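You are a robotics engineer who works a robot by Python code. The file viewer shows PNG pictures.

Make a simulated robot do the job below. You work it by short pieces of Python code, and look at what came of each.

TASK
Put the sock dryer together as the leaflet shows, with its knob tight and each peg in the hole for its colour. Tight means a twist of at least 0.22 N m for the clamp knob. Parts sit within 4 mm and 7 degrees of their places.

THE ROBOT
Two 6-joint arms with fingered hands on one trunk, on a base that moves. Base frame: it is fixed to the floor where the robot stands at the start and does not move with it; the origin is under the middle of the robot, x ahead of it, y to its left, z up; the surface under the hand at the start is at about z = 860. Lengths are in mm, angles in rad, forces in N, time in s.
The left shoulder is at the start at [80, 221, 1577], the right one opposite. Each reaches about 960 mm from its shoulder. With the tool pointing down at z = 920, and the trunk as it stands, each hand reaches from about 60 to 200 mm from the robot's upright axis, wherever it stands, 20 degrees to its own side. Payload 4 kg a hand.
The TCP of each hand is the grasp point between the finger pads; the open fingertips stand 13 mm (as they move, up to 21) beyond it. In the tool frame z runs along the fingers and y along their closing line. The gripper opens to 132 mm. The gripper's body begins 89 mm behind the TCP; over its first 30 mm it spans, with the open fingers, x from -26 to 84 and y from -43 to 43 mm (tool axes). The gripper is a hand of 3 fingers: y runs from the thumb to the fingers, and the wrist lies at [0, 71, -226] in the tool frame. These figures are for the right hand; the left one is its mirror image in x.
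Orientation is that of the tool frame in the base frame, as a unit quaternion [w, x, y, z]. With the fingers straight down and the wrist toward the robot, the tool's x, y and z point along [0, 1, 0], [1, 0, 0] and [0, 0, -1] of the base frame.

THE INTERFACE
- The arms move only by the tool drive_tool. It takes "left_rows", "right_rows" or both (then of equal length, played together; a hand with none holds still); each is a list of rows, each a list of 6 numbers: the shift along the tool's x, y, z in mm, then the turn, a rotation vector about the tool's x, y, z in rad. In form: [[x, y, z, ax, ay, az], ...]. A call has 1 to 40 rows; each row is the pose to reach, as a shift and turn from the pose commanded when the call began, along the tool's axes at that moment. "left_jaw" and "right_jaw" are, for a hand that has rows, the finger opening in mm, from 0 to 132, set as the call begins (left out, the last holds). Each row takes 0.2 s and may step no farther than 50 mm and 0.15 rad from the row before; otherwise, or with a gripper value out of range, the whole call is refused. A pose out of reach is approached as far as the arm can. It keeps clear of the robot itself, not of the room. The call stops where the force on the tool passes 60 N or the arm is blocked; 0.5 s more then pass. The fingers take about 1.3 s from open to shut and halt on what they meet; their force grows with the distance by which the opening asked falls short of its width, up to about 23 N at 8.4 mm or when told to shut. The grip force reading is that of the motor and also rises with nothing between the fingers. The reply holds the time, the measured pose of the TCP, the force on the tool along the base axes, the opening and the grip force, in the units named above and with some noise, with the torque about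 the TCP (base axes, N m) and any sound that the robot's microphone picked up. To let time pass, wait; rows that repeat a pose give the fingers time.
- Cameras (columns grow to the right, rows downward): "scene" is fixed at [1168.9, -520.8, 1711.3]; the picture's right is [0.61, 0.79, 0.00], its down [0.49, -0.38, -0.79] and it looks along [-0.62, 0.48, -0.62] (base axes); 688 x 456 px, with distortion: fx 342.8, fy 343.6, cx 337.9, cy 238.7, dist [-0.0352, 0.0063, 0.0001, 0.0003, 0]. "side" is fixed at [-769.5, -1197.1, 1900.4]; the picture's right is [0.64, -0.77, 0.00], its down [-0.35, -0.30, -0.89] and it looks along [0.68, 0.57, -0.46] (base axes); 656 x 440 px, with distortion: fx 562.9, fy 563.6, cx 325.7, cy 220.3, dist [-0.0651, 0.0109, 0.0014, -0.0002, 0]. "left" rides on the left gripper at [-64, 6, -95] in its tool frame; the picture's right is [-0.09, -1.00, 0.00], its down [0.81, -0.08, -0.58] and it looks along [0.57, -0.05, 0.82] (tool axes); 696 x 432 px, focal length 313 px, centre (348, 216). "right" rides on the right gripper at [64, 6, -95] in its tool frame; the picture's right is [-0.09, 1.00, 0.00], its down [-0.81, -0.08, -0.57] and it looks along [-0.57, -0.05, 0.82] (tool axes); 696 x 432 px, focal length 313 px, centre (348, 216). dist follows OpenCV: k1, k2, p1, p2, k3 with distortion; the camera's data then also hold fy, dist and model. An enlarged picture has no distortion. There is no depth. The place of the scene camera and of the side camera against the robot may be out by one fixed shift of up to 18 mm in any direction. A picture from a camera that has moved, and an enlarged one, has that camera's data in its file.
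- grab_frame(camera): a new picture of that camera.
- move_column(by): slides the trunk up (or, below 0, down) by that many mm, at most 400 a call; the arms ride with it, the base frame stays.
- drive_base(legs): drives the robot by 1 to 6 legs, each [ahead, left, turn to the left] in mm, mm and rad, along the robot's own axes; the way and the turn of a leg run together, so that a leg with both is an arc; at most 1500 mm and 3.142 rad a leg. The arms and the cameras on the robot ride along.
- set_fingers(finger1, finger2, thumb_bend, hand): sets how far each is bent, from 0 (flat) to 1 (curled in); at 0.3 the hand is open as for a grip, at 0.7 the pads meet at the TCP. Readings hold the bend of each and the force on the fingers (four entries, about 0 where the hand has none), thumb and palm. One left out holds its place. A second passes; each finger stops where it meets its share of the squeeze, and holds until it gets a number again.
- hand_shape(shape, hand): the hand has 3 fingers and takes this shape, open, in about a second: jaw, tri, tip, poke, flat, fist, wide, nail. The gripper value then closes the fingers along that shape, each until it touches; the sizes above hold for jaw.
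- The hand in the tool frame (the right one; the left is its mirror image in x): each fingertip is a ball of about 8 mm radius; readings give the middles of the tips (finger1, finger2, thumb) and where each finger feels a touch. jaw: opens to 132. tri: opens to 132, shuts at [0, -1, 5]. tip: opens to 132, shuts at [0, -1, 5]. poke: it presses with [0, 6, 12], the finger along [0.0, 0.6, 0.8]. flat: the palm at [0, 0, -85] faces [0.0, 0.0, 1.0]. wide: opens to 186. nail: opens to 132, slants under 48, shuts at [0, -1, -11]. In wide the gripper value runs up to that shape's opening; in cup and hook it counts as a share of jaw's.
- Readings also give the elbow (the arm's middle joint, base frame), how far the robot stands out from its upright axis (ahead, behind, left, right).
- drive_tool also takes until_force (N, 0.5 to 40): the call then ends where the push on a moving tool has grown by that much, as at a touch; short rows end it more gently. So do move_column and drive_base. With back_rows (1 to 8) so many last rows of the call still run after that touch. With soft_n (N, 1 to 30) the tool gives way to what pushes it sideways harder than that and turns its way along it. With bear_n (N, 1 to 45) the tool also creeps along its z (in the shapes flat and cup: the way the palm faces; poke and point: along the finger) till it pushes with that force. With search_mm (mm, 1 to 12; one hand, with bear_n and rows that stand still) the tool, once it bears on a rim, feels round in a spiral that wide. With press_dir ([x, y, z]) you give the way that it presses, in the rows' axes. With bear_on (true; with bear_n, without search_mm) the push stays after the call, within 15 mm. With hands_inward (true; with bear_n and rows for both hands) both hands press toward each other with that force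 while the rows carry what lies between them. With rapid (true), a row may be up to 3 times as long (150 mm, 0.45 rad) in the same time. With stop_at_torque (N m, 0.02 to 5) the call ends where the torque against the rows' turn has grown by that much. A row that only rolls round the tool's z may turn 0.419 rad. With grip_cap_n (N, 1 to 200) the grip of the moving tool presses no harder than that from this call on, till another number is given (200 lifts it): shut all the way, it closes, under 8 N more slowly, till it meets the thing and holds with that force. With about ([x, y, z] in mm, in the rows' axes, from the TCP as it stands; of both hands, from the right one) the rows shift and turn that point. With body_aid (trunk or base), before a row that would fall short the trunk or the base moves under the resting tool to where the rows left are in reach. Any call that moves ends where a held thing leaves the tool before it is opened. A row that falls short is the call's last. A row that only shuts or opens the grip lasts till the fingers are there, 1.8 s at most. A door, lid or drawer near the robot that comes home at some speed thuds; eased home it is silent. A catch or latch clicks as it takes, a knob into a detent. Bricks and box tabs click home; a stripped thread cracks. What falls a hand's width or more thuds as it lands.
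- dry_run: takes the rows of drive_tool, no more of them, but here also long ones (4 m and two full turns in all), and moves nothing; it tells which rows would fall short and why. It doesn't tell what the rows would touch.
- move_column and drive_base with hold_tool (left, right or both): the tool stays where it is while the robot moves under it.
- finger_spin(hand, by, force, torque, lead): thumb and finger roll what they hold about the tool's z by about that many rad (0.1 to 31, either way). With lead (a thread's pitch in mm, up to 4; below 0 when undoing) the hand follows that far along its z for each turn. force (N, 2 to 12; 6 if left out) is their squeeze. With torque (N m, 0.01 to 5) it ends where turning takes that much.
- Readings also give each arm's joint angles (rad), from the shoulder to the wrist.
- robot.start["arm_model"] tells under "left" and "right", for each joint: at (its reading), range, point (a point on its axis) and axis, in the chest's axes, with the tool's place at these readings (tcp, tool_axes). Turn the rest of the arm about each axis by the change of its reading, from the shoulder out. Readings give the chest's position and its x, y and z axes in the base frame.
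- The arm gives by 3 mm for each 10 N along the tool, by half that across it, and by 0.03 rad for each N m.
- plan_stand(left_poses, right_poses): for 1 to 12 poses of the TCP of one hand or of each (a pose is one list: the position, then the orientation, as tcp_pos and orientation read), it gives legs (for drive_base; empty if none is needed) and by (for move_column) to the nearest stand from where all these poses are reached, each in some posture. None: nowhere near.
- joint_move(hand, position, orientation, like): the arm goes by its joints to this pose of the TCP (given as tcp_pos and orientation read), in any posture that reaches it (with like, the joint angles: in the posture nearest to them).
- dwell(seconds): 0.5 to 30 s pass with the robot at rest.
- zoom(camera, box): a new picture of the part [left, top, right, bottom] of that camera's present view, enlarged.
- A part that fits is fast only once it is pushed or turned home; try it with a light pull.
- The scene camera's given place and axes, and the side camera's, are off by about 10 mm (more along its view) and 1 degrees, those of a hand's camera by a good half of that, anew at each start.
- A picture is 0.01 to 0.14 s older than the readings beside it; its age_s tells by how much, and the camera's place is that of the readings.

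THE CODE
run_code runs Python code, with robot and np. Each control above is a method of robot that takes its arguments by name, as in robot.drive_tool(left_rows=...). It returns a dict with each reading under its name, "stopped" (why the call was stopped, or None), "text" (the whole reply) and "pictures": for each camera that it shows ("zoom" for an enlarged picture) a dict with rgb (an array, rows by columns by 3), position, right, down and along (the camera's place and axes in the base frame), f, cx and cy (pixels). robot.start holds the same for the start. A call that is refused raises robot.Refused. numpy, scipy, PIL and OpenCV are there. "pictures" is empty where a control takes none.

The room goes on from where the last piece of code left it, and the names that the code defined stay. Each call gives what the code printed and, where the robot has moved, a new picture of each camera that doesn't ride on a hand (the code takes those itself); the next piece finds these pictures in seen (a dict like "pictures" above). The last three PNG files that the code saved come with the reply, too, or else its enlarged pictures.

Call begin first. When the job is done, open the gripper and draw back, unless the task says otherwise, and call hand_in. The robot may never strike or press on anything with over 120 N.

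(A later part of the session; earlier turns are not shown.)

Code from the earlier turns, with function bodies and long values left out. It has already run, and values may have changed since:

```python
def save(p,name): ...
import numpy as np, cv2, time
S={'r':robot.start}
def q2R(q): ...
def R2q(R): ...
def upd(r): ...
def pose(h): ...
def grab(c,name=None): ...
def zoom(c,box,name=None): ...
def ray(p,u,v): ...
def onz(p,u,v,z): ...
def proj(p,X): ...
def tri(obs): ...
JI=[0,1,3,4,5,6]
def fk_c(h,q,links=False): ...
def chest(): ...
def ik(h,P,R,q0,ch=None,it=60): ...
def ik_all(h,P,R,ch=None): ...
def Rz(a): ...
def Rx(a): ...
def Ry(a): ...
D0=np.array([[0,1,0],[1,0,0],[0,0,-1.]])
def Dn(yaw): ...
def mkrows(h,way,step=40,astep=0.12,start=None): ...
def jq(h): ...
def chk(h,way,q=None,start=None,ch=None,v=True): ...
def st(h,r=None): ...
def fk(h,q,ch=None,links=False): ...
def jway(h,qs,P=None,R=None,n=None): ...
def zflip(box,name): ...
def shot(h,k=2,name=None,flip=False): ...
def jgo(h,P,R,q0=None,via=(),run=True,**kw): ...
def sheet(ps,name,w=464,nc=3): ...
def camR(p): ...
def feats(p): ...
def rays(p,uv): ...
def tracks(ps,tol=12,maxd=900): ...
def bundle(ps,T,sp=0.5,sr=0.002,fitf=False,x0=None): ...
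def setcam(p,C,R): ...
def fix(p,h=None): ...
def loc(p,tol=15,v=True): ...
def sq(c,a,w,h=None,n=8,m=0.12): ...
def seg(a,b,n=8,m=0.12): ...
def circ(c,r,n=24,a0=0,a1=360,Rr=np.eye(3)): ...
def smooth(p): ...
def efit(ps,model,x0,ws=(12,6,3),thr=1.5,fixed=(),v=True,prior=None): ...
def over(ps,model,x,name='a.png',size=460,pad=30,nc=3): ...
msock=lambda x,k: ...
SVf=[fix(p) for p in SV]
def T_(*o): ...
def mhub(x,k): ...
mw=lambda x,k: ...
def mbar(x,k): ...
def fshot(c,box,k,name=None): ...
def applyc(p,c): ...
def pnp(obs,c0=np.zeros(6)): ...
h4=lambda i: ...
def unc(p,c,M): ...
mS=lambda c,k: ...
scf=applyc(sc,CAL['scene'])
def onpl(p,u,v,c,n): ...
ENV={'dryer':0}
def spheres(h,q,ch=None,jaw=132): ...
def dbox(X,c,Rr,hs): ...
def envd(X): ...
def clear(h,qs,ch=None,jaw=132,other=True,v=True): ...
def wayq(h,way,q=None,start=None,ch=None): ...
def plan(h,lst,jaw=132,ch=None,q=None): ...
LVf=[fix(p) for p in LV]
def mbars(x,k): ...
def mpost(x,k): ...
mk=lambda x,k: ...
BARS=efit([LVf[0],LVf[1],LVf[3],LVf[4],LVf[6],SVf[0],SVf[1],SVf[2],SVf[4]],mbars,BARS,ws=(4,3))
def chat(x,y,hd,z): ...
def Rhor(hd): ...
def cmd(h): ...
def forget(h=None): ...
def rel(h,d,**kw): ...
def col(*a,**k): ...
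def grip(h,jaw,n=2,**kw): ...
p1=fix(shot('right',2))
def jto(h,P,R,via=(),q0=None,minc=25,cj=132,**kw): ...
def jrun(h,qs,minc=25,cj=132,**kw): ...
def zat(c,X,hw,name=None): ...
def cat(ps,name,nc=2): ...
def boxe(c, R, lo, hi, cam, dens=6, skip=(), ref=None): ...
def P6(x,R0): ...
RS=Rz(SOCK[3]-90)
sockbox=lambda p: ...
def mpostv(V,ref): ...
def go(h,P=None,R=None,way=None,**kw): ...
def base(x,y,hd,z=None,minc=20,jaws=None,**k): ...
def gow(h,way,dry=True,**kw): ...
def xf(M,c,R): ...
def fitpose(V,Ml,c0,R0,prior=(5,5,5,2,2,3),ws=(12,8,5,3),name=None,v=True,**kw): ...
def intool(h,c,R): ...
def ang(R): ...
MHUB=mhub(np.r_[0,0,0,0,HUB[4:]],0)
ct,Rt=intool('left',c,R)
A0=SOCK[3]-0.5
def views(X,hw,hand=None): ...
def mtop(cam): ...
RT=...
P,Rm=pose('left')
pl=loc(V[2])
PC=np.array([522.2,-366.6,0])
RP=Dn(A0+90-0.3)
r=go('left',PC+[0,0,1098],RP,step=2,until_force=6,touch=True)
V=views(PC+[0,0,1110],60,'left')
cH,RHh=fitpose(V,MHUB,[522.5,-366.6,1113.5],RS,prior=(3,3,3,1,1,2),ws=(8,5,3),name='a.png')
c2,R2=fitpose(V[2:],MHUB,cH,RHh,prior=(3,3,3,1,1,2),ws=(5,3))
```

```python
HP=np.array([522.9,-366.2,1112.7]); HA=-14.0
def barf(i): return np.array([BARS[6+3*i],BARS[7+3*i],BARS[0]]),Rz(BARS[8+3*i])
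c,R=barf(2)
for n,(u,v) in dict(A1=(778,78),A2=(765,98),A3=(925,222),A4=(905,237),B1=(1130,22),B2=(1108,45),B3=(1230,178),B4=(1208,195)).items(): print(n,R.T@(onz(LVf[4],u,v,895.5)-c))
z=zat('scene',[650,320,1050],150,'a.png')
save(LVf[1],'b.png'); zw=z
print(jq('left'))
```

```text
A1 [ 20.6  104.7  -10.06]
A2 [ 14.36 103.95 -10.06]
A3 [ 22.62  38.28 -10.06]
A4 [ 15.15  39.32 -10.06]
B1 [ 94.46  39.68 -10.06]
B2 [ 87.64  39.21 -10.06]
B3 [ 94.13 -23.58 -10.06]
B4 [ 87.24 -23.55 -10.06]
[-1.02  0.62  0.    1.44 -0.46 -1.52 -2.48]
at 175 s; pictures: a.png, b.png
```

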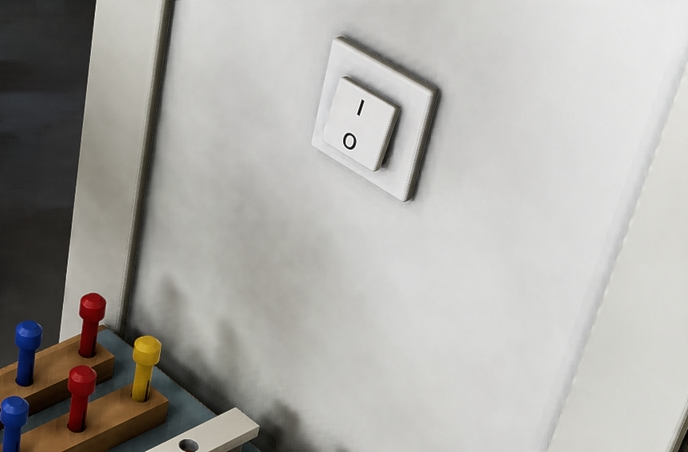

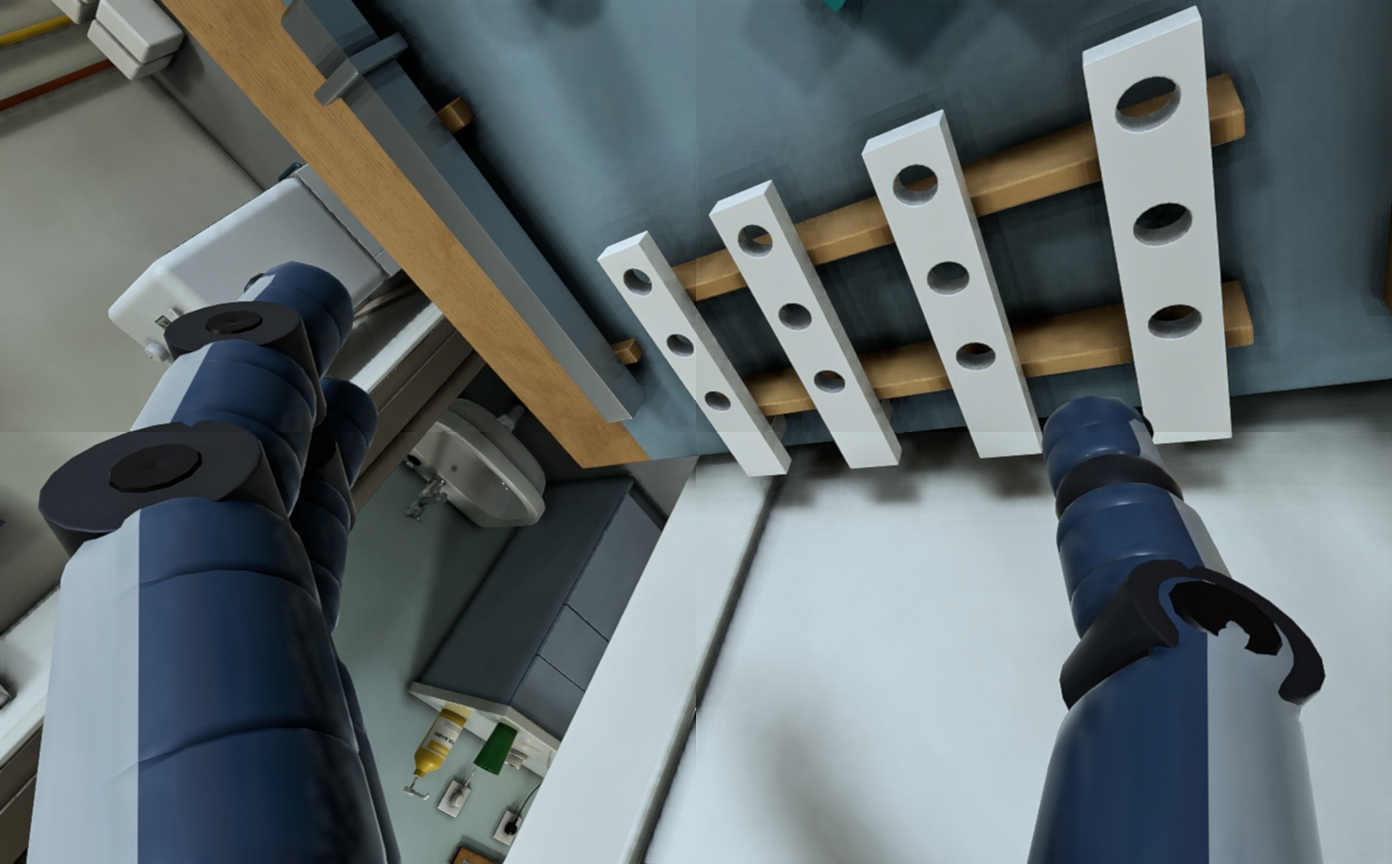

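```python
def vline(obs):
    A=[];b=[]
    for p,u,v in obs:
        o,d=ray(p,u,v); n=np.array([-d[1],d[0]]); n/=np.linalg.norm(n); A.append(n); b.append(n@o[:2])
    x=np.linalg.lstsq(np.array(A),np.array(b),rcond=None)[0]; return x,np.array(A)@x-b
print('far casing near edge',vline([(LVf[1],776,478),(LVf[1],636,858),(zw,549,448),(zw,685,77)]))
print('far casing far edge',vline([(LVf[1],697,458),(LVf[1],506,858),(SVf[2],848,662),(p1,690,760)][:3]))
print('junction',vline([(LVf[1],788,478),(LVf[1],648,858),(LVf[0],(190)*3,(133)*3)]))
s_=zat('side',[470,320,1000],120,'a.png')
for u,v in [(340,37),(436,88),(408,201),(312,141)]: print(onpl(zw,u,v,np.array([650,305,0]),Rz(-4.2)@[0,1,0]))
for u,v in [(120,330),(162,10),(132,325),(172,10)]:
    print([onpl(zw,u,v,np.array([467,y,0]),Rz(-4.2)@[0,1,0]) for y in (315,335)])
```

```text
far casing near edge (array([843.09, 283.78]), array([ 0.26, -0.26, -0.06,  0.06]))
far casing far edge (array([908.96, 273.04]), array([ 0.48, -0.49,  0.01]))
junction (array([703.24, 137.95]), array([-0.29,  0.32, -0.04]))
[ 624.59  306.87 1188.4 ]
[ 700.25  301.31 1189.79]
[ 701.34  301.23 1108.93]
[ 620.3   307.18 1109.43]
[array([477.65, 314.22, 854.83]), array([460.05, 335.51, 832.92])]
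[array([ 474.41,  314.46, 1140.08]), array([ 456.72,  335.75, 1125.45])]
[array([489.7 , 313.33, 868.13]), array([472.41, 334.6 , 846.56])]
[array([ 483.77,  313.77, 1144.34]), array([ 466.32,  335.05, 1129.81])]
at 175 s; pictures: a.png
```

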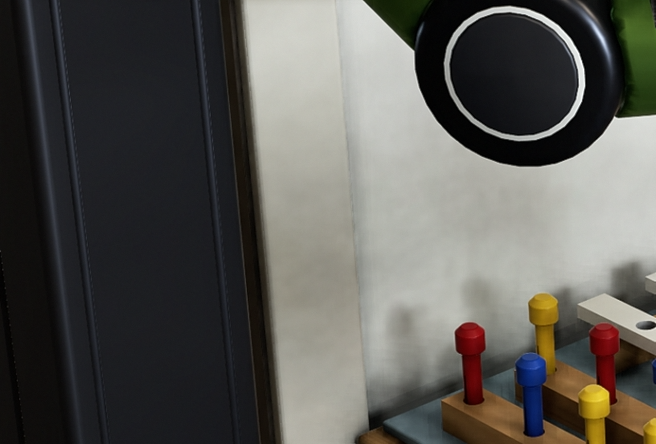

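```python
_envd=envd
def envd(X):
    o=_envd(X); W=Rz(-4.6); w0=np.array([467,314.,1000])
    o['wall']=np.minimum.reduce([dbox(X,w0+W@[530,112,0],W,np.array([590,100,1500])),dbox(X,w0+W@[-28,100,0],W,np.array([38,100,1500])),dbox(X,w0+W@[412,100,0],W,np.array([36,100,1500]))])
    o['switch']=dbox(X,np.array([660,312,1149.]),W,np.array([42,18,42]))
    if ENV['dryer']>=1: o['hub']=dbox(X,HP-[0,0,13],Rz(HA),np.array([45,45,13]))
    return o
def bargrip(i,s=66):
    c,R=barf(i); return c+R@[s,0,-0.5]
def scan(h,poses,stands,q0,jaw=45):
    res=[]
    for b in stands:
        ch=chat(*b); q=np.array(q0,float); ms=[];qs=[]
        for P,R in poses:
            q,e,mg=ik(h,P,R,q,ch,30); ms.append(mg if e<2e-3 else -1); qs.append(q)
            if ms[-1]<0: break
        if min(ms)>0:
            cl=clear(h,qs,ch,jaw,other=False,v=False); res.append((round(min(ms),2),b,qs[0][JI].round(2).tolist(),{k:v for k,v in cl.items() if v[0]<40 and k!='table'}))
    res.sort(key=lambda r:-r[0])
    for r in res[:4]: print('  ',r)
    return res
for i in (0,1):
    g=bargrip(i); print('bar',i,g,'yaw -4.6')
    scan('left',[(g,Dn(-4.6)),(g+[0,-20,50],Dn(-4.6))],[(x,y,0,z) for x in (60,100,140,170) for y in (-80,-200,-350) for z in (1585,)],[0,0.7,0,0.5,0,-1.9,0])
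for i in (0,1,2,3):
    g=bargrip(i); print('bar',i,g,'yaw 175')
    scan('left',[(g,Dn(175.4)),(g+[0,-20,50],Dn(175.4))],[(x,y,0,z) for x in (70,140) for y in (-85,-200) for z in (1570,1480)],[0,0.5,0,1,0.2,-0.8,2.7])
```

```text
bar 0 [637.22 205.19 905.06] yaw -4.6
   (np.float64(0.05), (170, -350, 0, 1585), [0.62, 0.72, 0.36, -0.43, -1.64, -0.61], {'pegs': (-3, 'finger'), 'switch': (26, 'wrist')})
bar 1 [697.02 200.39 905.06] yaw -4.6
bar 0 [637.22 205.19 905.06] yaw 175
   (np.float64(0.48), (140, -200, 0, 1570), [0.5, 0.04, 1.46, 0.45, -0.94, 2.4], {'wall': (17, 'cam'), 'pegs': (-3, 'finger'), 'switch': (34, 'wrist')})
   (np.float64(0.42), (70, -200, 0, 1570), [0.43, 0.22, 1.23, 0.42, -0.87, 2.46], {'wall': (17, 'cam'), 'pegs': (-3, 'finger'), 'switch': (34, 'wrist')})
   (np.float64(0.38), (140, -200, 0, 1480), [0.5, 0.03, 1.73, 0.39, -1.18, 2.52], {'wall': (17, 'cam'), 'pegs': (-3, 'finger'), 'switch': (34, 'wrist')})
   (np.float64(0.33), (70, -200, 0, 1480), [0.43, 0.2, 1.52, 0.35, -1.12, 2.58], {'wall': (17, 'cam'), 'pegs': (-3, 'finger'), 'switch': (34, 'wrist')})
bar 1 [697.02 200.39 905.06] yaw 175
   (np.float64(0.42), (140, -200, 0, 1570), [0.43, 0.19, 1.27, 0.42, -0.88, 2.46], {'wall': (17, 'cam'), 'switch': (24, 'wrist')})
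   (np.float64(0.39), (70, -200, 0, 1570), [0.37, 0.4, 0.97, 0.41, -0.77, 2.48], {'wall': (17, 'cam'), 'switch': (24, 'wrist')})
   (np.float64(0.33), (140, -200, 0, 1480), [0.43, 0.17, 1.56, 0.35, -1.13, 2.58], {'wall': (17, 'cam'), 'switch': (24, 'wrist')})
   (np.float64(0.29), (70, -200, 0, 1480), [0.37, 0.35, 1.31, 0.33, -1.04, 2.62], {'wall': (17, 'cam'), 'switch': (24, 'wrist')})
bar 2 [756.8  195.58 905.06] yaw 175
   (np.float64(0.38), (70, -200, 0, 1570), [0.32, 0.66, 0.53, 0.47, -0.58, 2.42], {'wall': (17, 'cam'), 'switch': (24, 'wrist')})
   (np.float64(0.38), (140, -200, 0, 1570), [0.37, 0.36, 1.03, 0.4, -0.79, 2.5], {'wall': (17, 'cam'), 'switch': (24, 'wrist')})
   (np.float64(0.29), (140, -200, 0, 1480), [0.37, 0.32, 1.36, 0.32, -1.06, 2.62], {'wall': (17, 'cam'), 'switch': (24, 'wrist')})
   (np.float64(0.28), (70, -200, 0, 1480), [0.32, 0.53, 1.03, 0.32, -0.93, 2.63], {'wall': (17, 'cam'), 'switch': (24, 'wrist')})
bar 3 [816.45 190.81 905.06] yaw 175
   (np.float64(0.36), (140, -200, 0, 1570), [0.32, 0.59, 0.66, 0.43, -0.64, 2.47], {'wall': (13, 'cam'), 'switch': (39, 'wrist')})
   (np.float64(0.28), (70, -200, 0, 1480), [0.28, 0.78, 0.58, 0.35, -0.73, 2.59], {'wall': (13, 'cam'), 'switch': (39, 'wrist')})
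   (np.float64(0.27), (140, -200, 0, 1480), [0.32, 0.49, 1.1, 0.31, -0.95, 2.64], {'wall': (13, 'cam'), 'switch': (39, 'wrist')})
   (np.float64(0.07), (140, -85, 0, 1570), [0.11, 0.47, 0.86, 0.2, -0.65, 2.83], {'wall': (13, 'cam'), 'switch': (39, 'wrist')})
at 175 s; pictures: none, as the robot has not moved
```

```python
for i in (0,1,2):
    g=bargrip(i); print('R bar',i,'yaw -4.6')
    scan('right',[(g,Dn(-4.6)),(g+[0,-20,50],Dn(-4.6))],[(x,y,hd,z) for x in (100,140) for y in (-60,20) for hd in (10,25) for z in (1585,1520)],[-0.5,0.7,0,0.6,-0.5,-1.8,-0.6])
def bplace(th,dz=0): return HP+Rz(th)@[77.5,0,9.5+dz]
for h,q0s in (('left',{166:[-0.9,0.6,0,1.4,-0.4,-1.5,-2.5],76:[-0.8,0.6,0,1.4,0.5,-1.6,2.3],256:[0,0.4,0,1.4,-0.7,-1.7,-1.8]}),('right',{166:[0.1,0.3,0,1.6,-0.3,-1.4,-2.7],76:[0,0.4,0,1.5,-0.7,-1.8,-1.6],256:[0.4,0.4,0,1.5,0.7,-1.8,1.8]})):
    for th,yaw in ((256,166),(166,76),(-14,256),(76,166),(-14,76)):
        print(h,'theta',th,'yaw',yaw)
        r_=scan(h,[(bplace(th),Dn(yaw)),(bplace(th,60),Dn(yaw))],[(x,y,0,1585) for x in (-120,-20,80) for y in ((-85,-200,-350,-550) if h=='left' else (50,-85,-200,-350))],q0s[yaw])
```

```text
R bar 0 yaw -4.6
   (np.float64(0.07), (100, 20, 25, 1585), [-0.23, 0.7, 0.4, 0.45, -1.65, 0.65], {'wall': (17, 'cam'), 'pegs': (-3, 'finger'), 'switch': (26, 'wrist')})
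   (np.float64(0.03), (140, 20, 25, 1585), [-0.27, 0.5, 0.76, 0.49, -1.77, 0.76], {'wall': (17, 'cam'), 'pegs': (-3, 'finger'), 'switch': (26, 'wrist')})
R bar 1 yaw -4.6
R bar 2 yaw -4.6
left theta 256 yaw 166
   (np.float64(0.59), (80, -85, 0, 1585), [-1.12, 0.74, 0.99, -0.54, -1.28, -2.23], {'hub': (12, 'finger')})
   (np.float64(0.45), (-20, -85, 0, 1585), [-0.98, 1.01, 0.48, -0.54, -1.01, -2.22], {'hub': (12, 'finger')})
   (np.float64(0.44), (-20, -200, 0, 1585), [-0.87, 0.6, 1.24, -0.41, -1.27, -2.5], {'hub': (12, 'finger')})
   (np.float64(0.44), (80, -200, 0, 1585), [-1.02, 0.43, 1.51, -0.47, -1.43, -2.42], {'hub': (12, 'finger')})
left theta 166 yaw 76
   (np.float64(0.54), (-120, -85, 0, 1585), [-0.69, 0.86, 0.76, 0.64, -1.33, 1.96], {'hub': (12, 'finger')})
   (np.float64(0.43), (-20, -85, 0, 1585), [-0.8, 0.59, 1.26, 0.58, -1.45, 2.18], {'hub': (12, 'finger')})
   (np.float64(0.39), (80, -85, 0, 1585), [-0.94, 0.41, 1.55, 0.52, -1.48, 2.35], {'hub': (12, 'finger')})
   (np.float64(0.3), (-120, -200, 0, 1585), [-0.54, 0.61, 1.22, 0.66, -1.59, 1.96], {'hub': (12, 'finger')})
left theta -14 yaw 256
   (np.float64(0.24), (-120, -550, 0, 1585), [-0.2, 0.77, 0.94, -0.7, -1.65, -1.69], {'hub': (12, 'finger')})
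   (np.float64(0.05), (-20, -550, 0, 1585), [-0.24, 0.46, 1.47, -0.73, -1.84, -1.81], {'hub': (12, 'finger')})
left theta 76 yaw 166
   (np.float64(0.43), (80, -85, 0, 1585), [-0.92, 0.41, 1.55, -0.42, -1.4, -2.51], {'hub': (12, 'finger')})
   (np.float64(0.36), (-20, -85, 0, 1585), [-0.79, 0.6, 1.24, -0.36, -1.24, -2.59], {'hub': (12, 'finger')})
   (np.float64(0.33), (-120, -85, 0, 1585), [-0.68, 0.88, 0.73, -0.33, -0.99, -2.61], {'hub': (12, 'finger')})
   (np.float64(0.26), (80, -200, 0, 1585), [-0.76, 0.2, 1.86, -0.32, -1.44, -2.68], {'hub': (12, 'finger')})
left theta -14 yaw 76
   (np.float64(0.56), (80, -85, 0, 1585), [-0.79, 0.81, 0.86, 0.61, -1.32, 2.07], {'hub': (12, 'finger')})
   (np.float64(0.44), (-20, -200, 0, 1585), [-0.55, 0.84, 0.8, 0.67, -1.43, 1.86], {'hub': (12, 'finger')})
   (np.float64(0.33), (80, -200, 0, 1585), [-0.64, 0.55, 1.32, 0.64, -1.56, 2.07], {'hub': (12, 'finger')})
   (np.float64(0.31), (-120, -350, 0, 1585), [-0.28, 1.08, 0.34, 0.71, -1.43, 1.5], {'hub': (12, 'finger')})
right theta 256 yaw 166
   (np.float64(0.32), (-20, -350, 0, 1585), [-0.37, 0.12, 1.96, -0.38, -1.49, -2.61], {'hub': (12, 'finger')})
   (np.float64(0.31), (-120, -350, 0, 1585), [-0.3, 0.36, 1.63, -0.34, -1.38, -2.64], {'hub': (12, 'finger')})
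   (np.float64(0.24), (80, -350, 0, 1585), [-0.49, -0.11, 2.22, -0.44, -1.56, -2.53], {'hub': (12, 'finger')})
   (np.float64(0.05), (-120, -200, 0, 1585), [0.01, 0.3, 1.71, -0.15, -1.33, -2.93], {'hub': (12, 'finger')})
right theta 166 yaw 76
   (np.float64(0.01), (-120, 50, 0, 1585), [0.22, 0.41, 1.55, -0.74, -1.89, -1.81], {'hub': (12, 'finger')})
right theta -14 yaw 256
   (np.float64(0.46), (-120, -350, 0, 1585), [-0.18, 0.76, 0.95, 0.63, -1.42, 2.0], {'hub': (12, 'finger')})
   (np.float64(0.31), (-20, -350, 0, 1585), [-0.22, 0.45, 1.48, 0.61, -1.58, 2.15], {'hub': (12, 'finger')})
   (np.float64(0.3), (-120, -200, 0, 1585), [0.06, 0.72, 1.02, 0.68, -1.59, 1.83], {'hub': (12, 'finger')})
   (np.float64(0.23), (-120, 50, 0, 1585), [0.43, 1.11, 0.26, 0.68, -1.54, 1.31], {'hub': (12, 'finger')})
right theta 76 yaw 166
   (np.float64(0.56), (-120, -350, 0, 1585), [-0.52, 0.62, 1.2, -0.48, -1.31, -2.37], {'hub': (12, 'finger')})
   (np.float64(0.38), (-20, -350, 0, 1585), [-0.62, 0.39, 1.59, -0.51, -1.49, -2.36], {'hub': (12, 'finger')})
   (np.float64(0.31), (-120, -200, 0, 1585), [-0.28, 0.45, 1.48, -0.33, -1.32, -2.64], {'hub': (12, 'finger')})
   (np.float64(0.31), (-20, -200, 0, 1585), [-0.34, 0.21, 1.84, -0.36, -1.45, -2.63], {'hub': (12, 'finger')})
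right theta -14 yaw 76
   (np.float64(0.3), (-120, 50, 0, 1585), [0.22, 0.96, 0.57, -0.7, -1.56, -1.53], {'hub': (12, 'finger')})
   (np.float64(0.12), (-120, -85, 0, 1585), [0.02, 0.86, 0.76, -0.69, -1.76, -1.43], {'hub': (12, 'finger')})
   (np.float64(0.11), (-20, 50, 0, 1585), [0.26, 0.57, 1.29, -0.72, -1.78, -1.77], {'hub': (12, 'finger')})
   (np.float64(0.03), (-120, -200, 0, 1585), [-0.16, 0.91, 0.68, -0.66, -1.84, -1.27], {'hub': (12, 'finger')})
at 175 s; pictures: none, as the robot has not moved
```

```python
def Rrev(t): return Rz(-4.6)@Ry(-t)@D0
for i in (0,1,2):
  for t in (0,7):
    g=bargrip(i); print('L bar',i,'tilt',t)
    scan('left',[(g+[0,0,5],Rrev(t)),(g+[0,0,25],Rrev(t+4)),(g+[0,-20,60],Rrev(t+14))],[(x,y,hd,1585) for x in (80,110,140,165) for y in (-85,-170,-260,-350) for hd in (-4,)],[0.3,0.7,0,0.5,-0.2,-1.8,-0.3])
print(onz(scf,33,335,0),onz(scf,20,235,0))
```

```text
L bar 0 tilt 0
   (np.float64(0.12), (165, -350, -4, 1585), [0.71, 0.64, 0.52, -0.45, -1.72, -0.66], {'pegs': (-2, 'finger'), 'switch': (24, 'wrist')})
   (np.float64(0.05), (110, -260, -4, 1585), [0.52, 0.65, 0.52, -0.34, -1.78, -0.5], {'pegs': (-2, 'finger'), 'switch': (24, 'wrist')})
   (np.float64(0.03), (140, -260, -4, 1585), [0.55, 0.5, 0.78, -0.37, -1.88, -0.56], {'pegs': (-2, 'finger'), 'switch': (24, 'wrist')})
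   (np.float64(0.01), (165, -260, -4, 1585), [0.57, 0.41, 0.93, -0.39, -1.93, -0.6], {'pegs': (-2, 'finger'), 'switch': (24, 'wrist')})
L bar 0 tilt 7
   (np.float64(0.2), (140, -350, -4, 1585), [0.72, 0.61, 0.6, -0.38, -1.66, -0.68], {'pegs': (-7, 'finger'), 'switch': (24, 'wrist')})
   (np.float64(0.18), (165, -350, -4, 1585), [0.75, 0.51, 0.78, -0.39, -1.72, -0.73], {'pegs': (-7, 'finger'), 'switch': (24, 'wrist')})
   (np.float64(0.16), (80, -260, -4, 1585), [0.52, 0.64, 0.55, -0.29, -1.7, -0.5], {'pegs': (-7, 'finger'), 'switch': (24, 'wrist')})
   (np.float64(0.13), (110, -260, -4, 1585), [0.55, 0.5, 0.8, -0.3, -1.8, -0.55], {'pegs': (-7, 'finger'), 'switch': (24, 'wrist')})
L bar 1 tilt 0
   (np.float64(0.05), (165, -260, -4, 1585), [0.51, 0.67, 0.48, -0.33, -1.77, -0.48], {})
L bar 1 tilt 7
   (np.float64(0.15), (140, -260, -4, 1585), [0.52, 0.62, 0.58, -0.28, -1.71, -0.49], {'switch': (29, 'wrist')})
   (np.float64(0.13), (165, -260, -4, 1585), [0.54, 0.51, 0.79, -0.3, -1.79, -0.54], {'switch': (29, 'wrist')})
   (np.float64(0.12), (80, -85, -4, 1585), [0.19, 0.7, 0.44, -0.11, -1.71, -0.18], {'switch': (29, 'wrist')})
   (np.float64(0.12), (110, -170, -4, 1585), [0.35, 0.6, 0.62, -0.2, -1.77, -0.34], {'switch': (29, 'wrist')})
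L bar 2 tilt 0
L bar 2 tilt 7
   (np.float64(0.12), (140, -85, -4, 1585), [0.18, 0.69, 0.46, -0.1, -1.72, -0.17], {'wall': (35, 'wrist')})
   (np.float64(0.12), (165, -170, -4, 1585), [0.33, 0.62, 0.58, -0.19, -1.76, -0.33], {'wall': (35, 'wrist')})
   (np.float64(0.08), (165, -85, -4, 1585), [0.18, 0.53, 0.74, -0.11, -1.84, -0.19], {'wall': (35, 'wrist')})
[ -889.1 -1221.1     0. ] [-2117.5  -1245.29     0.  ]
at 175 s; pictures: none, as the robot has not moved
```

```python
col(1585)
jto('left',[600,-60,1130],Dn(-150),jaw=38,cj=40)
base(125,-330,-4)
g=bargrip(0)+[0,0,-0.8]; Rg=Rrev(7)
qg,e,mg=ik('left',g,Rg,[0.7,0.6,0,0.6,-0.4,-1.66,-0.68]); print(qg,e,mg)
qh,e,mg=ik('left',g+[5,-20,75],Rrev(22),qg); print(qh,e,mg)
q=jq('left'); print(q)
for t in np.linspace(0,1,6):
    P,R=fk('left',q+(qh-q)*t); print(P,R[:,2])
clear('left',[q+(qh-q)*t for t in np.linspace(0,1,10)],jaw=40)
```

```text
col [73.6, -84.3, 1584.1] None
  clear {'post': (28, 'finger'), 'hub': (55, 'finger')}
left P [ 603.1  -58.7 1131.4] z [0.004, -0.005, -1.0] y [-0.866, -0.5, -0.001] F [0.5, -0.4, 0.6] T [0.04, -0.01, 0.01] open 37.3 gf 0.0 stop None
base [121.3, -324.5, -0.065] [127.2, -328.4, 1584.0] None
[ 0.66  0.67  0.    0.49 -0.35 -1.62 -0.61] 9.859942166913324e-07 0.3833769465584955
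[ 0.7   0.34  0.    1.27 -0.21 -1.85 -0.75] 5.242366092352152e-07 0.16176955592683817
[-0.55  0.26  0.    1.8  -0.6  -1.65 -2.25]
[ 651.81 -342.3  1128.55] [ 0.01 -0.   -1.  ]
[ 697.63 -259.74 1095.4 ] [ 0.   -0.16 -0.99]
[ 727.79 -160.15 1065.49] [ 0.1  -0.27 -0.96]
[ 733.55  -46.35 1036.93] [ 0.24 -0.28 -0.93]
[ 706.5    73.29 1008.32] [ 0.35 -0.18 -0.92]
[642.23 185.22 979.27] [ 0.37 -0.03 -0.93]
  clear {'wall': (60, 'wrist'), 'pegs': (34, 'finger'), 'post': (55, 'finger'), 'switch': (48, 'wrist'), 'hub': (37, 'finger')}
at 181 s; pictures: scene, side
```

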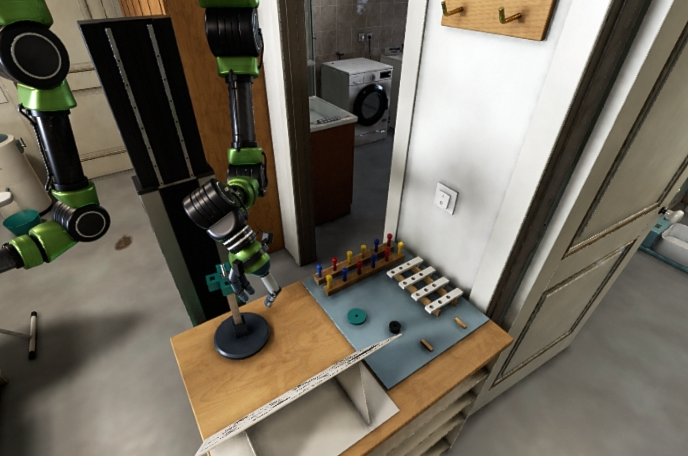

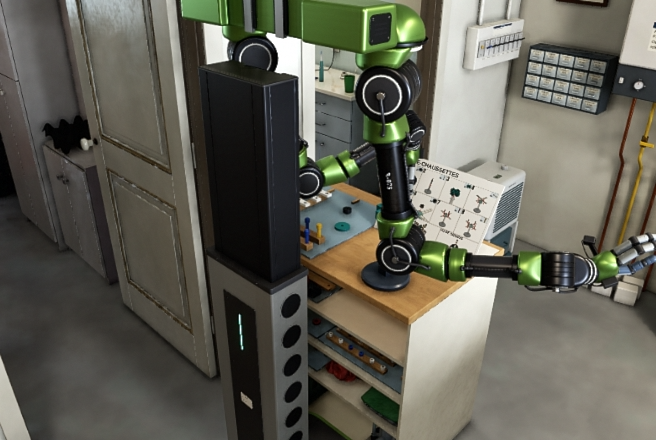

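```python
jto('left',g+[5,-20,75],Rrev(22),q0=qh,cj=40)
go('left',g+[0,0,28],Rrev(11),step=15,hold=1)
BP=BARS[1:6].copy(); print(BP)
BP=np.array([16.1,144.0,24.1,35.95,6.4])
MBAR=mbar(np.r_[0,0,0,0,BP],0)
p0=fix(shot('left',2,'b.png'))
c,R=barf(0); c,R=fitpose([p0],MBAR,c,R,prior=(3,3,3,.3,.3,2),name='a.png',size=600,pad=60); print(c,jq('left'))
```

```text
clear {'wall': (60, 'wrist'), 'pegs': (34, 'finger'), 'switch': (48, 'wrist'), 'hub': (59, 'finger')}
left P [ 715.8   42.6 1011.8] z [0.324, -0.214, -0.921] y [0.652, -0.655, 0.382] F [0.1, 0.2, -1.0] T [-0.02, 0.01, 0.03] open 37.3 gf 0.1 stop None
left P [640.7 184.6 978.7] z [0.373, -0.03, -0.927] y [0.925, -0.071, 0.374] F [-0.2, -0.7, 0.0] T [-0.01, 0.0, 0.0] open 37.3 gf 0.1 stop None
left P [640.2 205.9 931.7] z [0.194, -0.013, -0.981] y [0.978, -0.077, 0.194] F [-0.9, -0.5, 0.4] T [0.02, 0.02, -0.03] open 37.3 gf 0.0 stop None
[ 16.13 144.06  24.23  35.93   6.47]
fit [630.65 139.31 905.92  -0.42  -0.02  -0.28] n 51 med 0.29 inl 0.80
[630.65 139.31 905.92] [ 0.69  0.51  0.    0.85 -0.32 -1.75 -0.69]
at 189 s; pictures: scene, side, b.png, a.png
```

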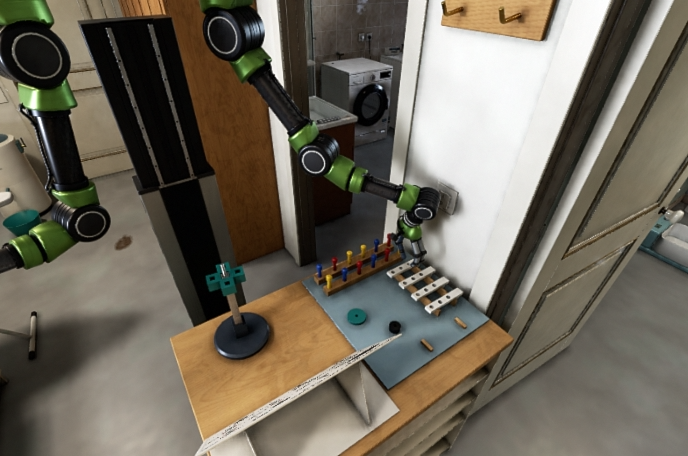

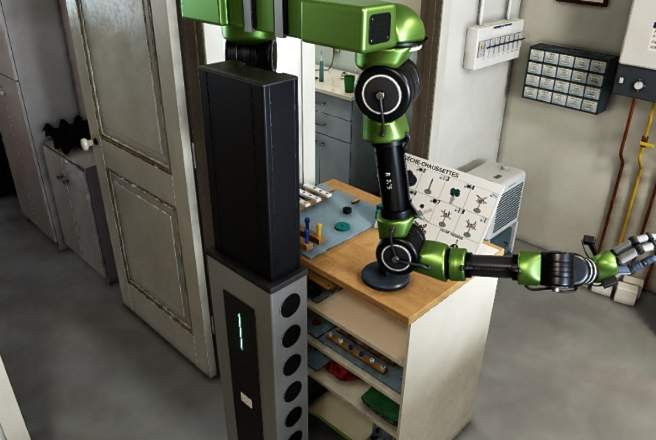

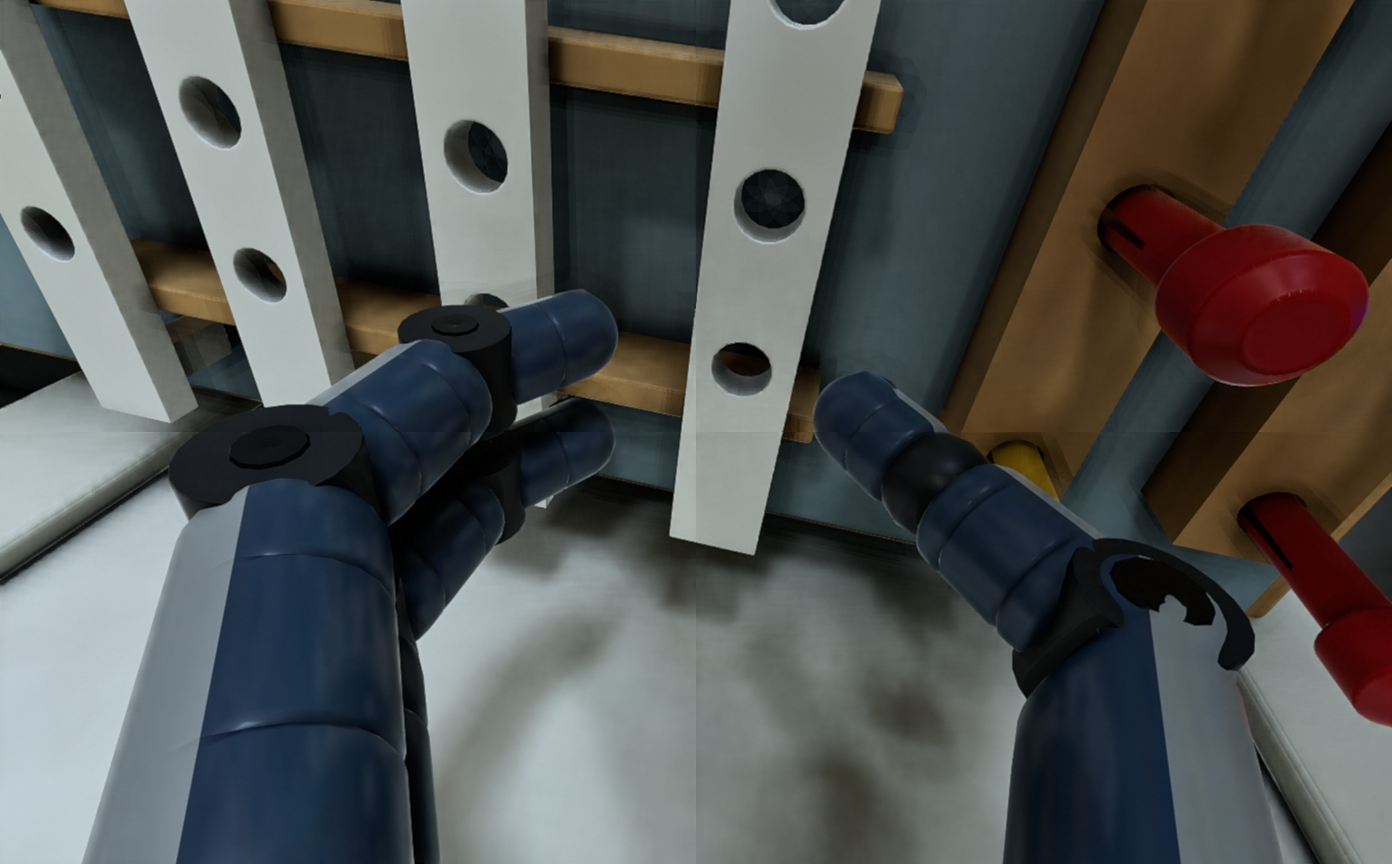

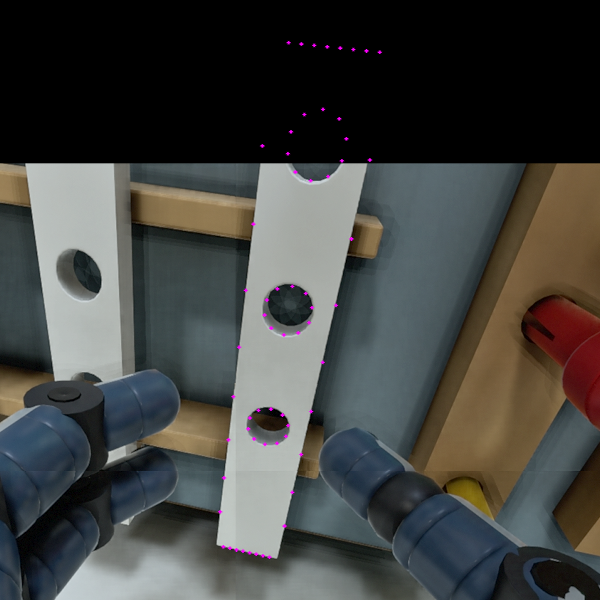

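```python
P,Rm=pose('left')
for u,v,xx in [(455,325,-21),(268,446,-23),(570,335,-12),(862,420,0),(935,480,0),(1170,600,-11)]:
    print(Rm.T@(onpl(p0,u,v,P+Rm@[xx,0,0],Rm[:,0])-P))
c2,R2=barf(2); c2=c2+c-barf(0)[0]
for u,v in [(293,262),(322,262)]: print(R2.T@(onpl(p0,u,v,c2+R2@[0,12,0],R2[:,1])-c2))
th=efit([p0],lambda x,k: xf(np.vstack([seg([20,12,-x[0]],[60,12,-x[0]],10),seg([20,12,-x[1]],[70,12,-x[1]],10)]),c2,R2),[10,0],ws=(8,5,3))
g=c+R@[65,0,-1.3]
go('left',g,Rg,step=4,until_force=3,hold=1)
p0=fix(shot('left',2,'b.png'))
c1,R1=fitpose([p0],MBAR,c,R,prior=(3,3,3,.3,.3,2)); P,Rm=pose('left'); print('TCP in bar frame',R1.T@(P-c1))
print([ (R1.T@(P+Rm@np.array(t)-c1)).round(1) for t in S['r']['left_fingertips']])
```

```text
[-21.    38.27 -15.9 ]
[-23.    45.49 -48.87]
[-12.    25.09   1.9 ]
[  0.   -30.3    1.88]
[ -0.   -39.41 -14.88]
[-11.   -53.69 -48.34]
[65.27 12.    1.3 ]
[68.27 12.   -7.53]
fit [10.09  0.29] n 20 med 0.09 inl 1.00
left P [636.5 206.4 906. ] z [0.123, -0.009, -0.992] y [0.99, -0.076, 0.123] F [0.1, -0.3, -1.1] T [0.02, 0.01, -0.01] open 37.3 gf 0.0 stop None
fit [632.65 138.68 906.7   -0.07  -0.03   0.02] n 51 med 0.34 inl 0.76
TCP in bar frame [67.81  1.84 -0.12]
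[array([ 56.1, -25.4,  -1.3]), array([ 79. , -25.9,  -2.3]), array([67.7, 29.1, -7.2])]
at 191 s; pictures: scene, side, b.png
```

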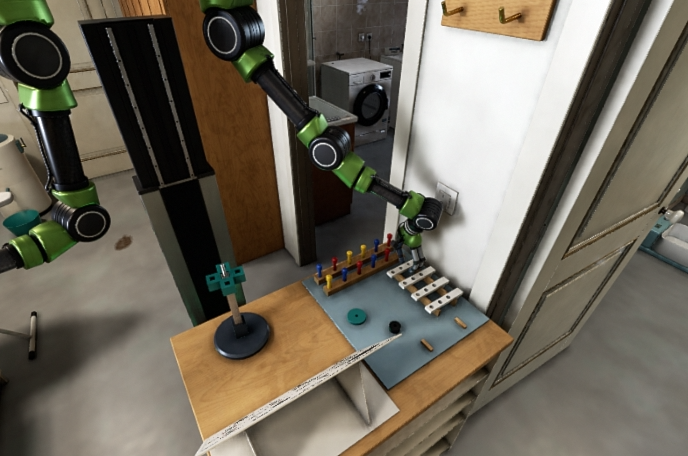

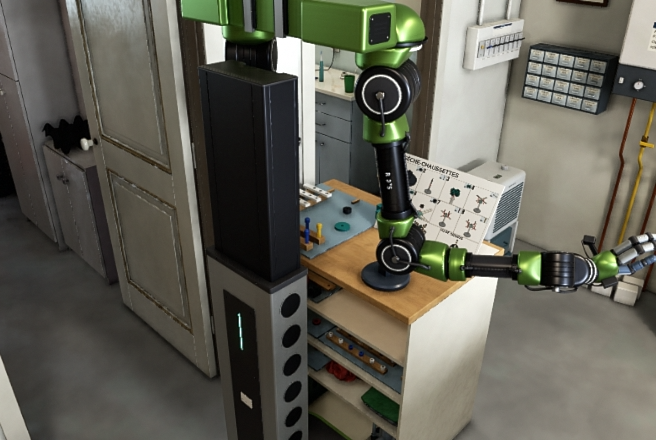

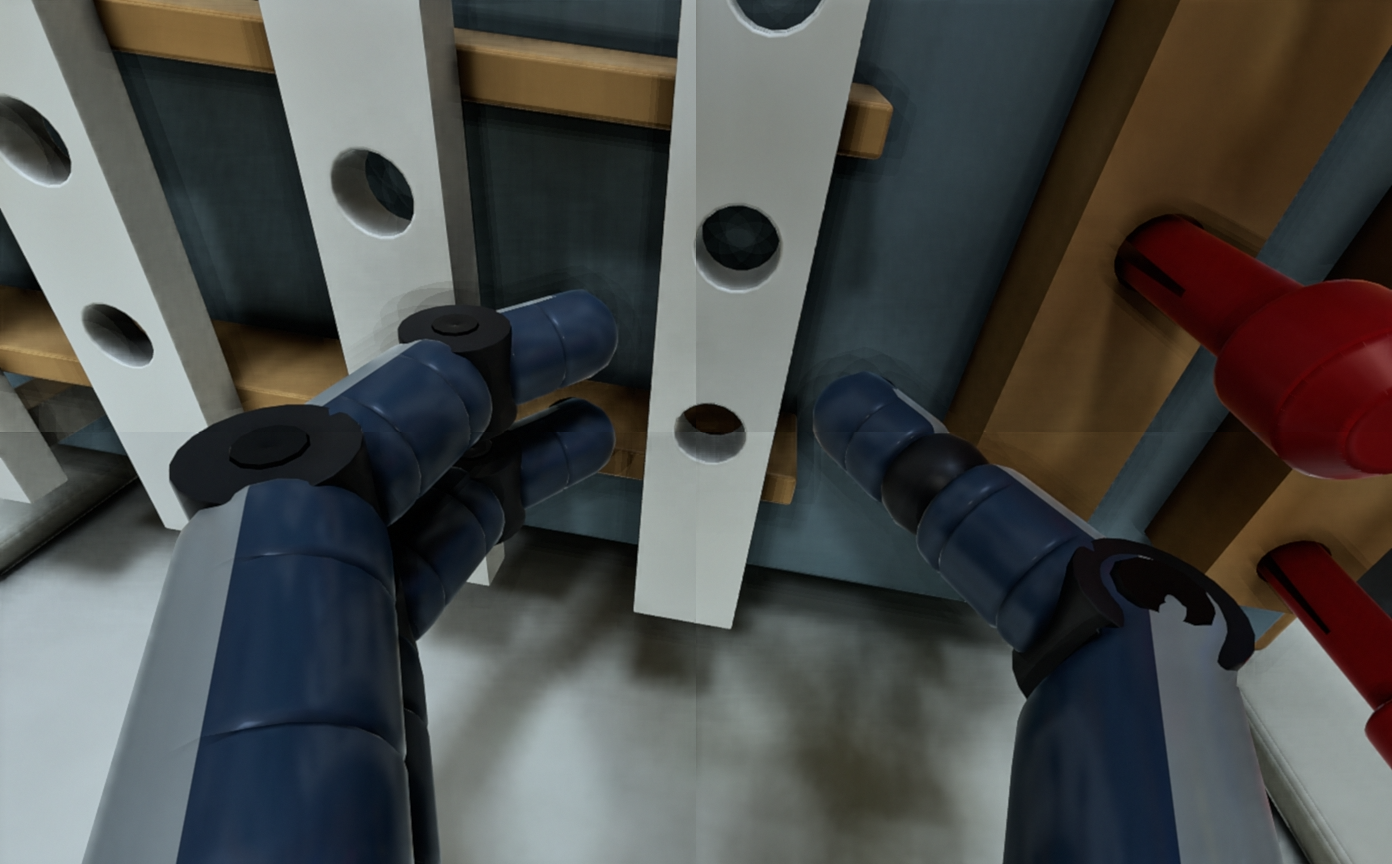

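```python
def trim(h,Ml,c,R,want,Rwant,tol,n=6,prior=(3,3,3,.3,.3,2),uf=3):
    for it in range(n+1):
        p=fix(shot(h,2)); c1,R1=fitpose([p],Ml,c,R,prior=prior,v=False); P,Rm=pose(h); t=R1.T@(P-c1); e=np.array(want)-t
        da=np.linalg.norm(ang(Rm.T@Rwant)); print('  tcp in part',t,'dang %.1f'%da)
        if (np.all(np.abs(e)<tol) and da<1.5) or it==n: break
        go(h,cmd(h)[0]+R1@e*0.7,Rwant,step=3,astep=0.04,until_force=uf,v=False)
        if S['r']['stopped']: print(S['r']['stopped'])
    return p,c1,R1
Rg=Rrev(4)
p0,c1,R1=trim('left',MBAR,c,R,[65.5,0.3,-1.3],Rg,[2,1.5,0.8])
r=grip('left',0,4); P,Rm=pose('left')
print([ (R1.T@(P+Rm@np.array(t)-c1)).round(1) for t in r['left_touch']])
p0=fix(shot('left',2,'b.png'))
c1,R1=fitpose([p0],MBAR,c1,R1,prior=(3,3,3,3,3,3),name='a.png'); ct,Rt=intool('left',c1,R1); print(ang(R1))
```

```text
tcp in part [67.81  1.84 -0.12] dang 3.1
  tcp in part [65.41  0.18 -0.48] dang 0.3
chk left 1 rows; margin 0.18 err 0.006 jump 0.12 [ 0.65  0.8   0.21 -0.37 -1.54 -0.55]
Traceback (most recent call last):
  File "code66", line 11, in <module>
    p0,c1,R1=trim('left',MBAR,c,R,[65.5,0.3,-1.3],Rg,[2,1.5,0.8])
             ~~~~^^^^^^^^^^^^^^^^^^^^^^^^^^^^^^^^^^^^^^^^^^^^^^^^
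  File "code66", line 7, in trim
    go(h,cmd(h)[0]+R1@e*0.7,Rwant,step=3,astep=0.04,until_force=uf,v=False)
    ~~^^^^^^^^^^^^^^^^^^^^^^^^^^^^^^^^^^^^^^^^^^^^^^^^^^^^^^^^^^^^^^^^^^^^^
  File "code49", line 6, in go
    r=_go(h,way=way,**kw)
  File "code34", line 13, in go
    chk(h,way); raise Exception('path not ok')
                ^^^^^^^^^^^^^^^^^^^^^^^^^^^^^^
Exception: path not ok
at 193 s; pictures: scene, side, 393_zoom.png, 394_zoom.png, 395_zoom.png
```

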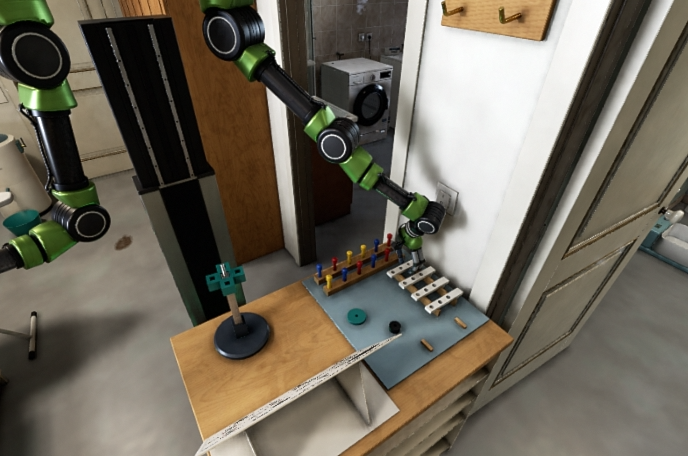

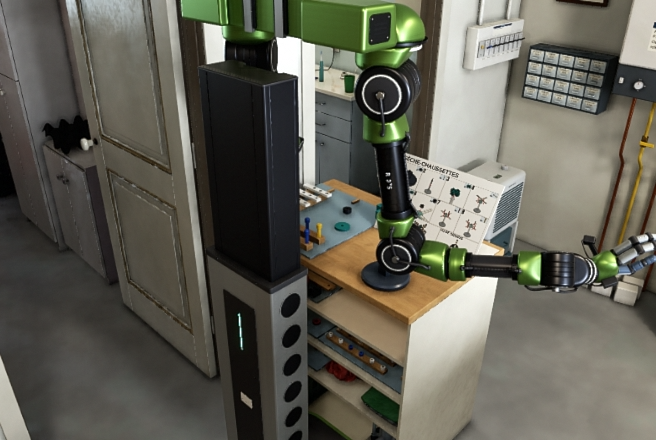

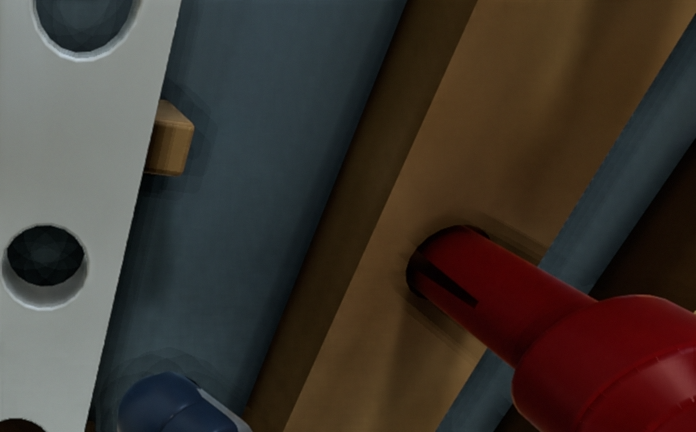

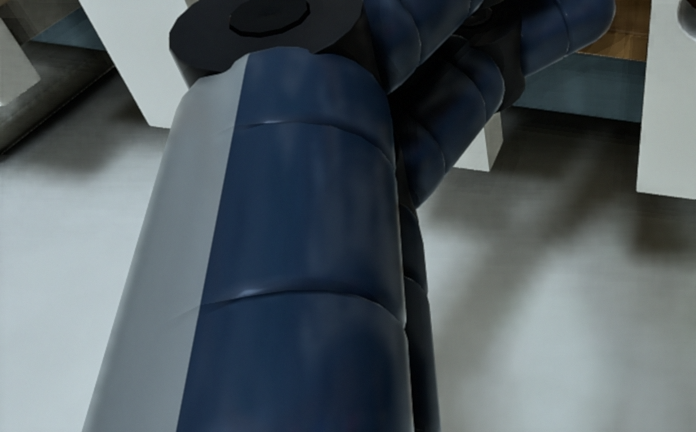

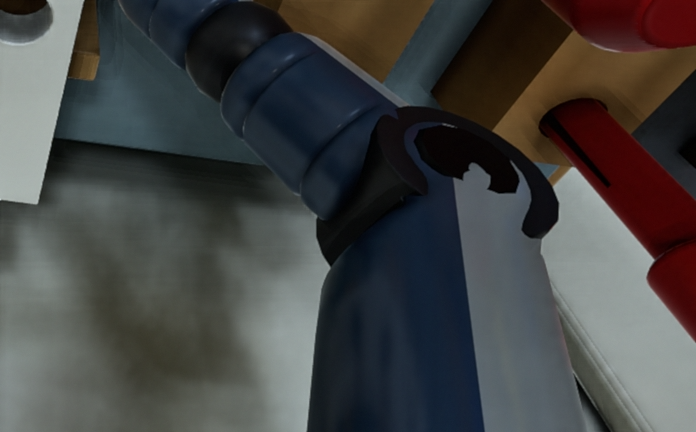

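```python
r=grip('left',0,4); P,Rm=pose('left')
p0=fix(shot('left',2))
c1,R1=fitpose([p0],MBAR,c,R,prior=(3,3,3,3,3,3)); ct,Rt=intool('left',c1,R1); print(ang(R1))
print([ (R1.T@(P+Rm@np.array(t)-c1)).round(1) for t in r['left_touch']])
P,Rc=cmd('left')
go('left',way=[(P+[0,0,10],Rrev(5)),(P+[0,0,36],Rrev(10))],step=6,astep=0.04,until_force=6,hold=1)
p1=fix(shot('left',2,'b.png')); P,Rm=pose('left')
c1,R1=fitpose([p1],MBAR,P+Rm@ct,Rm@Rt,prior=(3,3,3,3,3,3),name='a.png'); ct2,Rt2=intool('left',c1,R1); print(ct,ct2,ang(Rt.T@Rt2))
```

```text
left P [637.5 203.  905.1] z [0.071, -0.006, -0.997] y [0.995, -0.076, 0.071] F [0.3, 1.1, 0.8] T [0.02, -0.02, -0.01] open 20.1 gf 22.5 stop None
  tips [[-12.4, 16.5, 4.9], [11.9, 17.6, 5.0], [0.5, -17.8, 2.9]] [11.6, 11.8, 0.0, 0.1, 23.1, 0.0]
fit [633.35 137.88 906.33   0.72   1.45   0.27] n 54 med 0.21 inl 0.81
[ 1.31  0.93 85.45]
[array([ 54.3, -11.6,  -4.7]), array([ 77.5, -11.4,  -4.8]), array([65.6, 12.4, -6.5])]
left P [637.7 201.4 941.6] z [0.171, -0.016, -0.985] y [0.982, -0.082, 0.172] F [-0.2, 0.3, -0.7] T [-0.01, 0.0, -0.01] open 20.1 gf 23.2 stop None
fit [632.71 138.17 944.06  -0.09   0.34   0.19] n 54 med 0.24 inl 0.80
[-65.25   0.92  -1.16] [-63.43   0.73  -2.29] [0.33 0.1  0.2 ]
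at 197 s; pictures: scene, side, b.png, a.png
```

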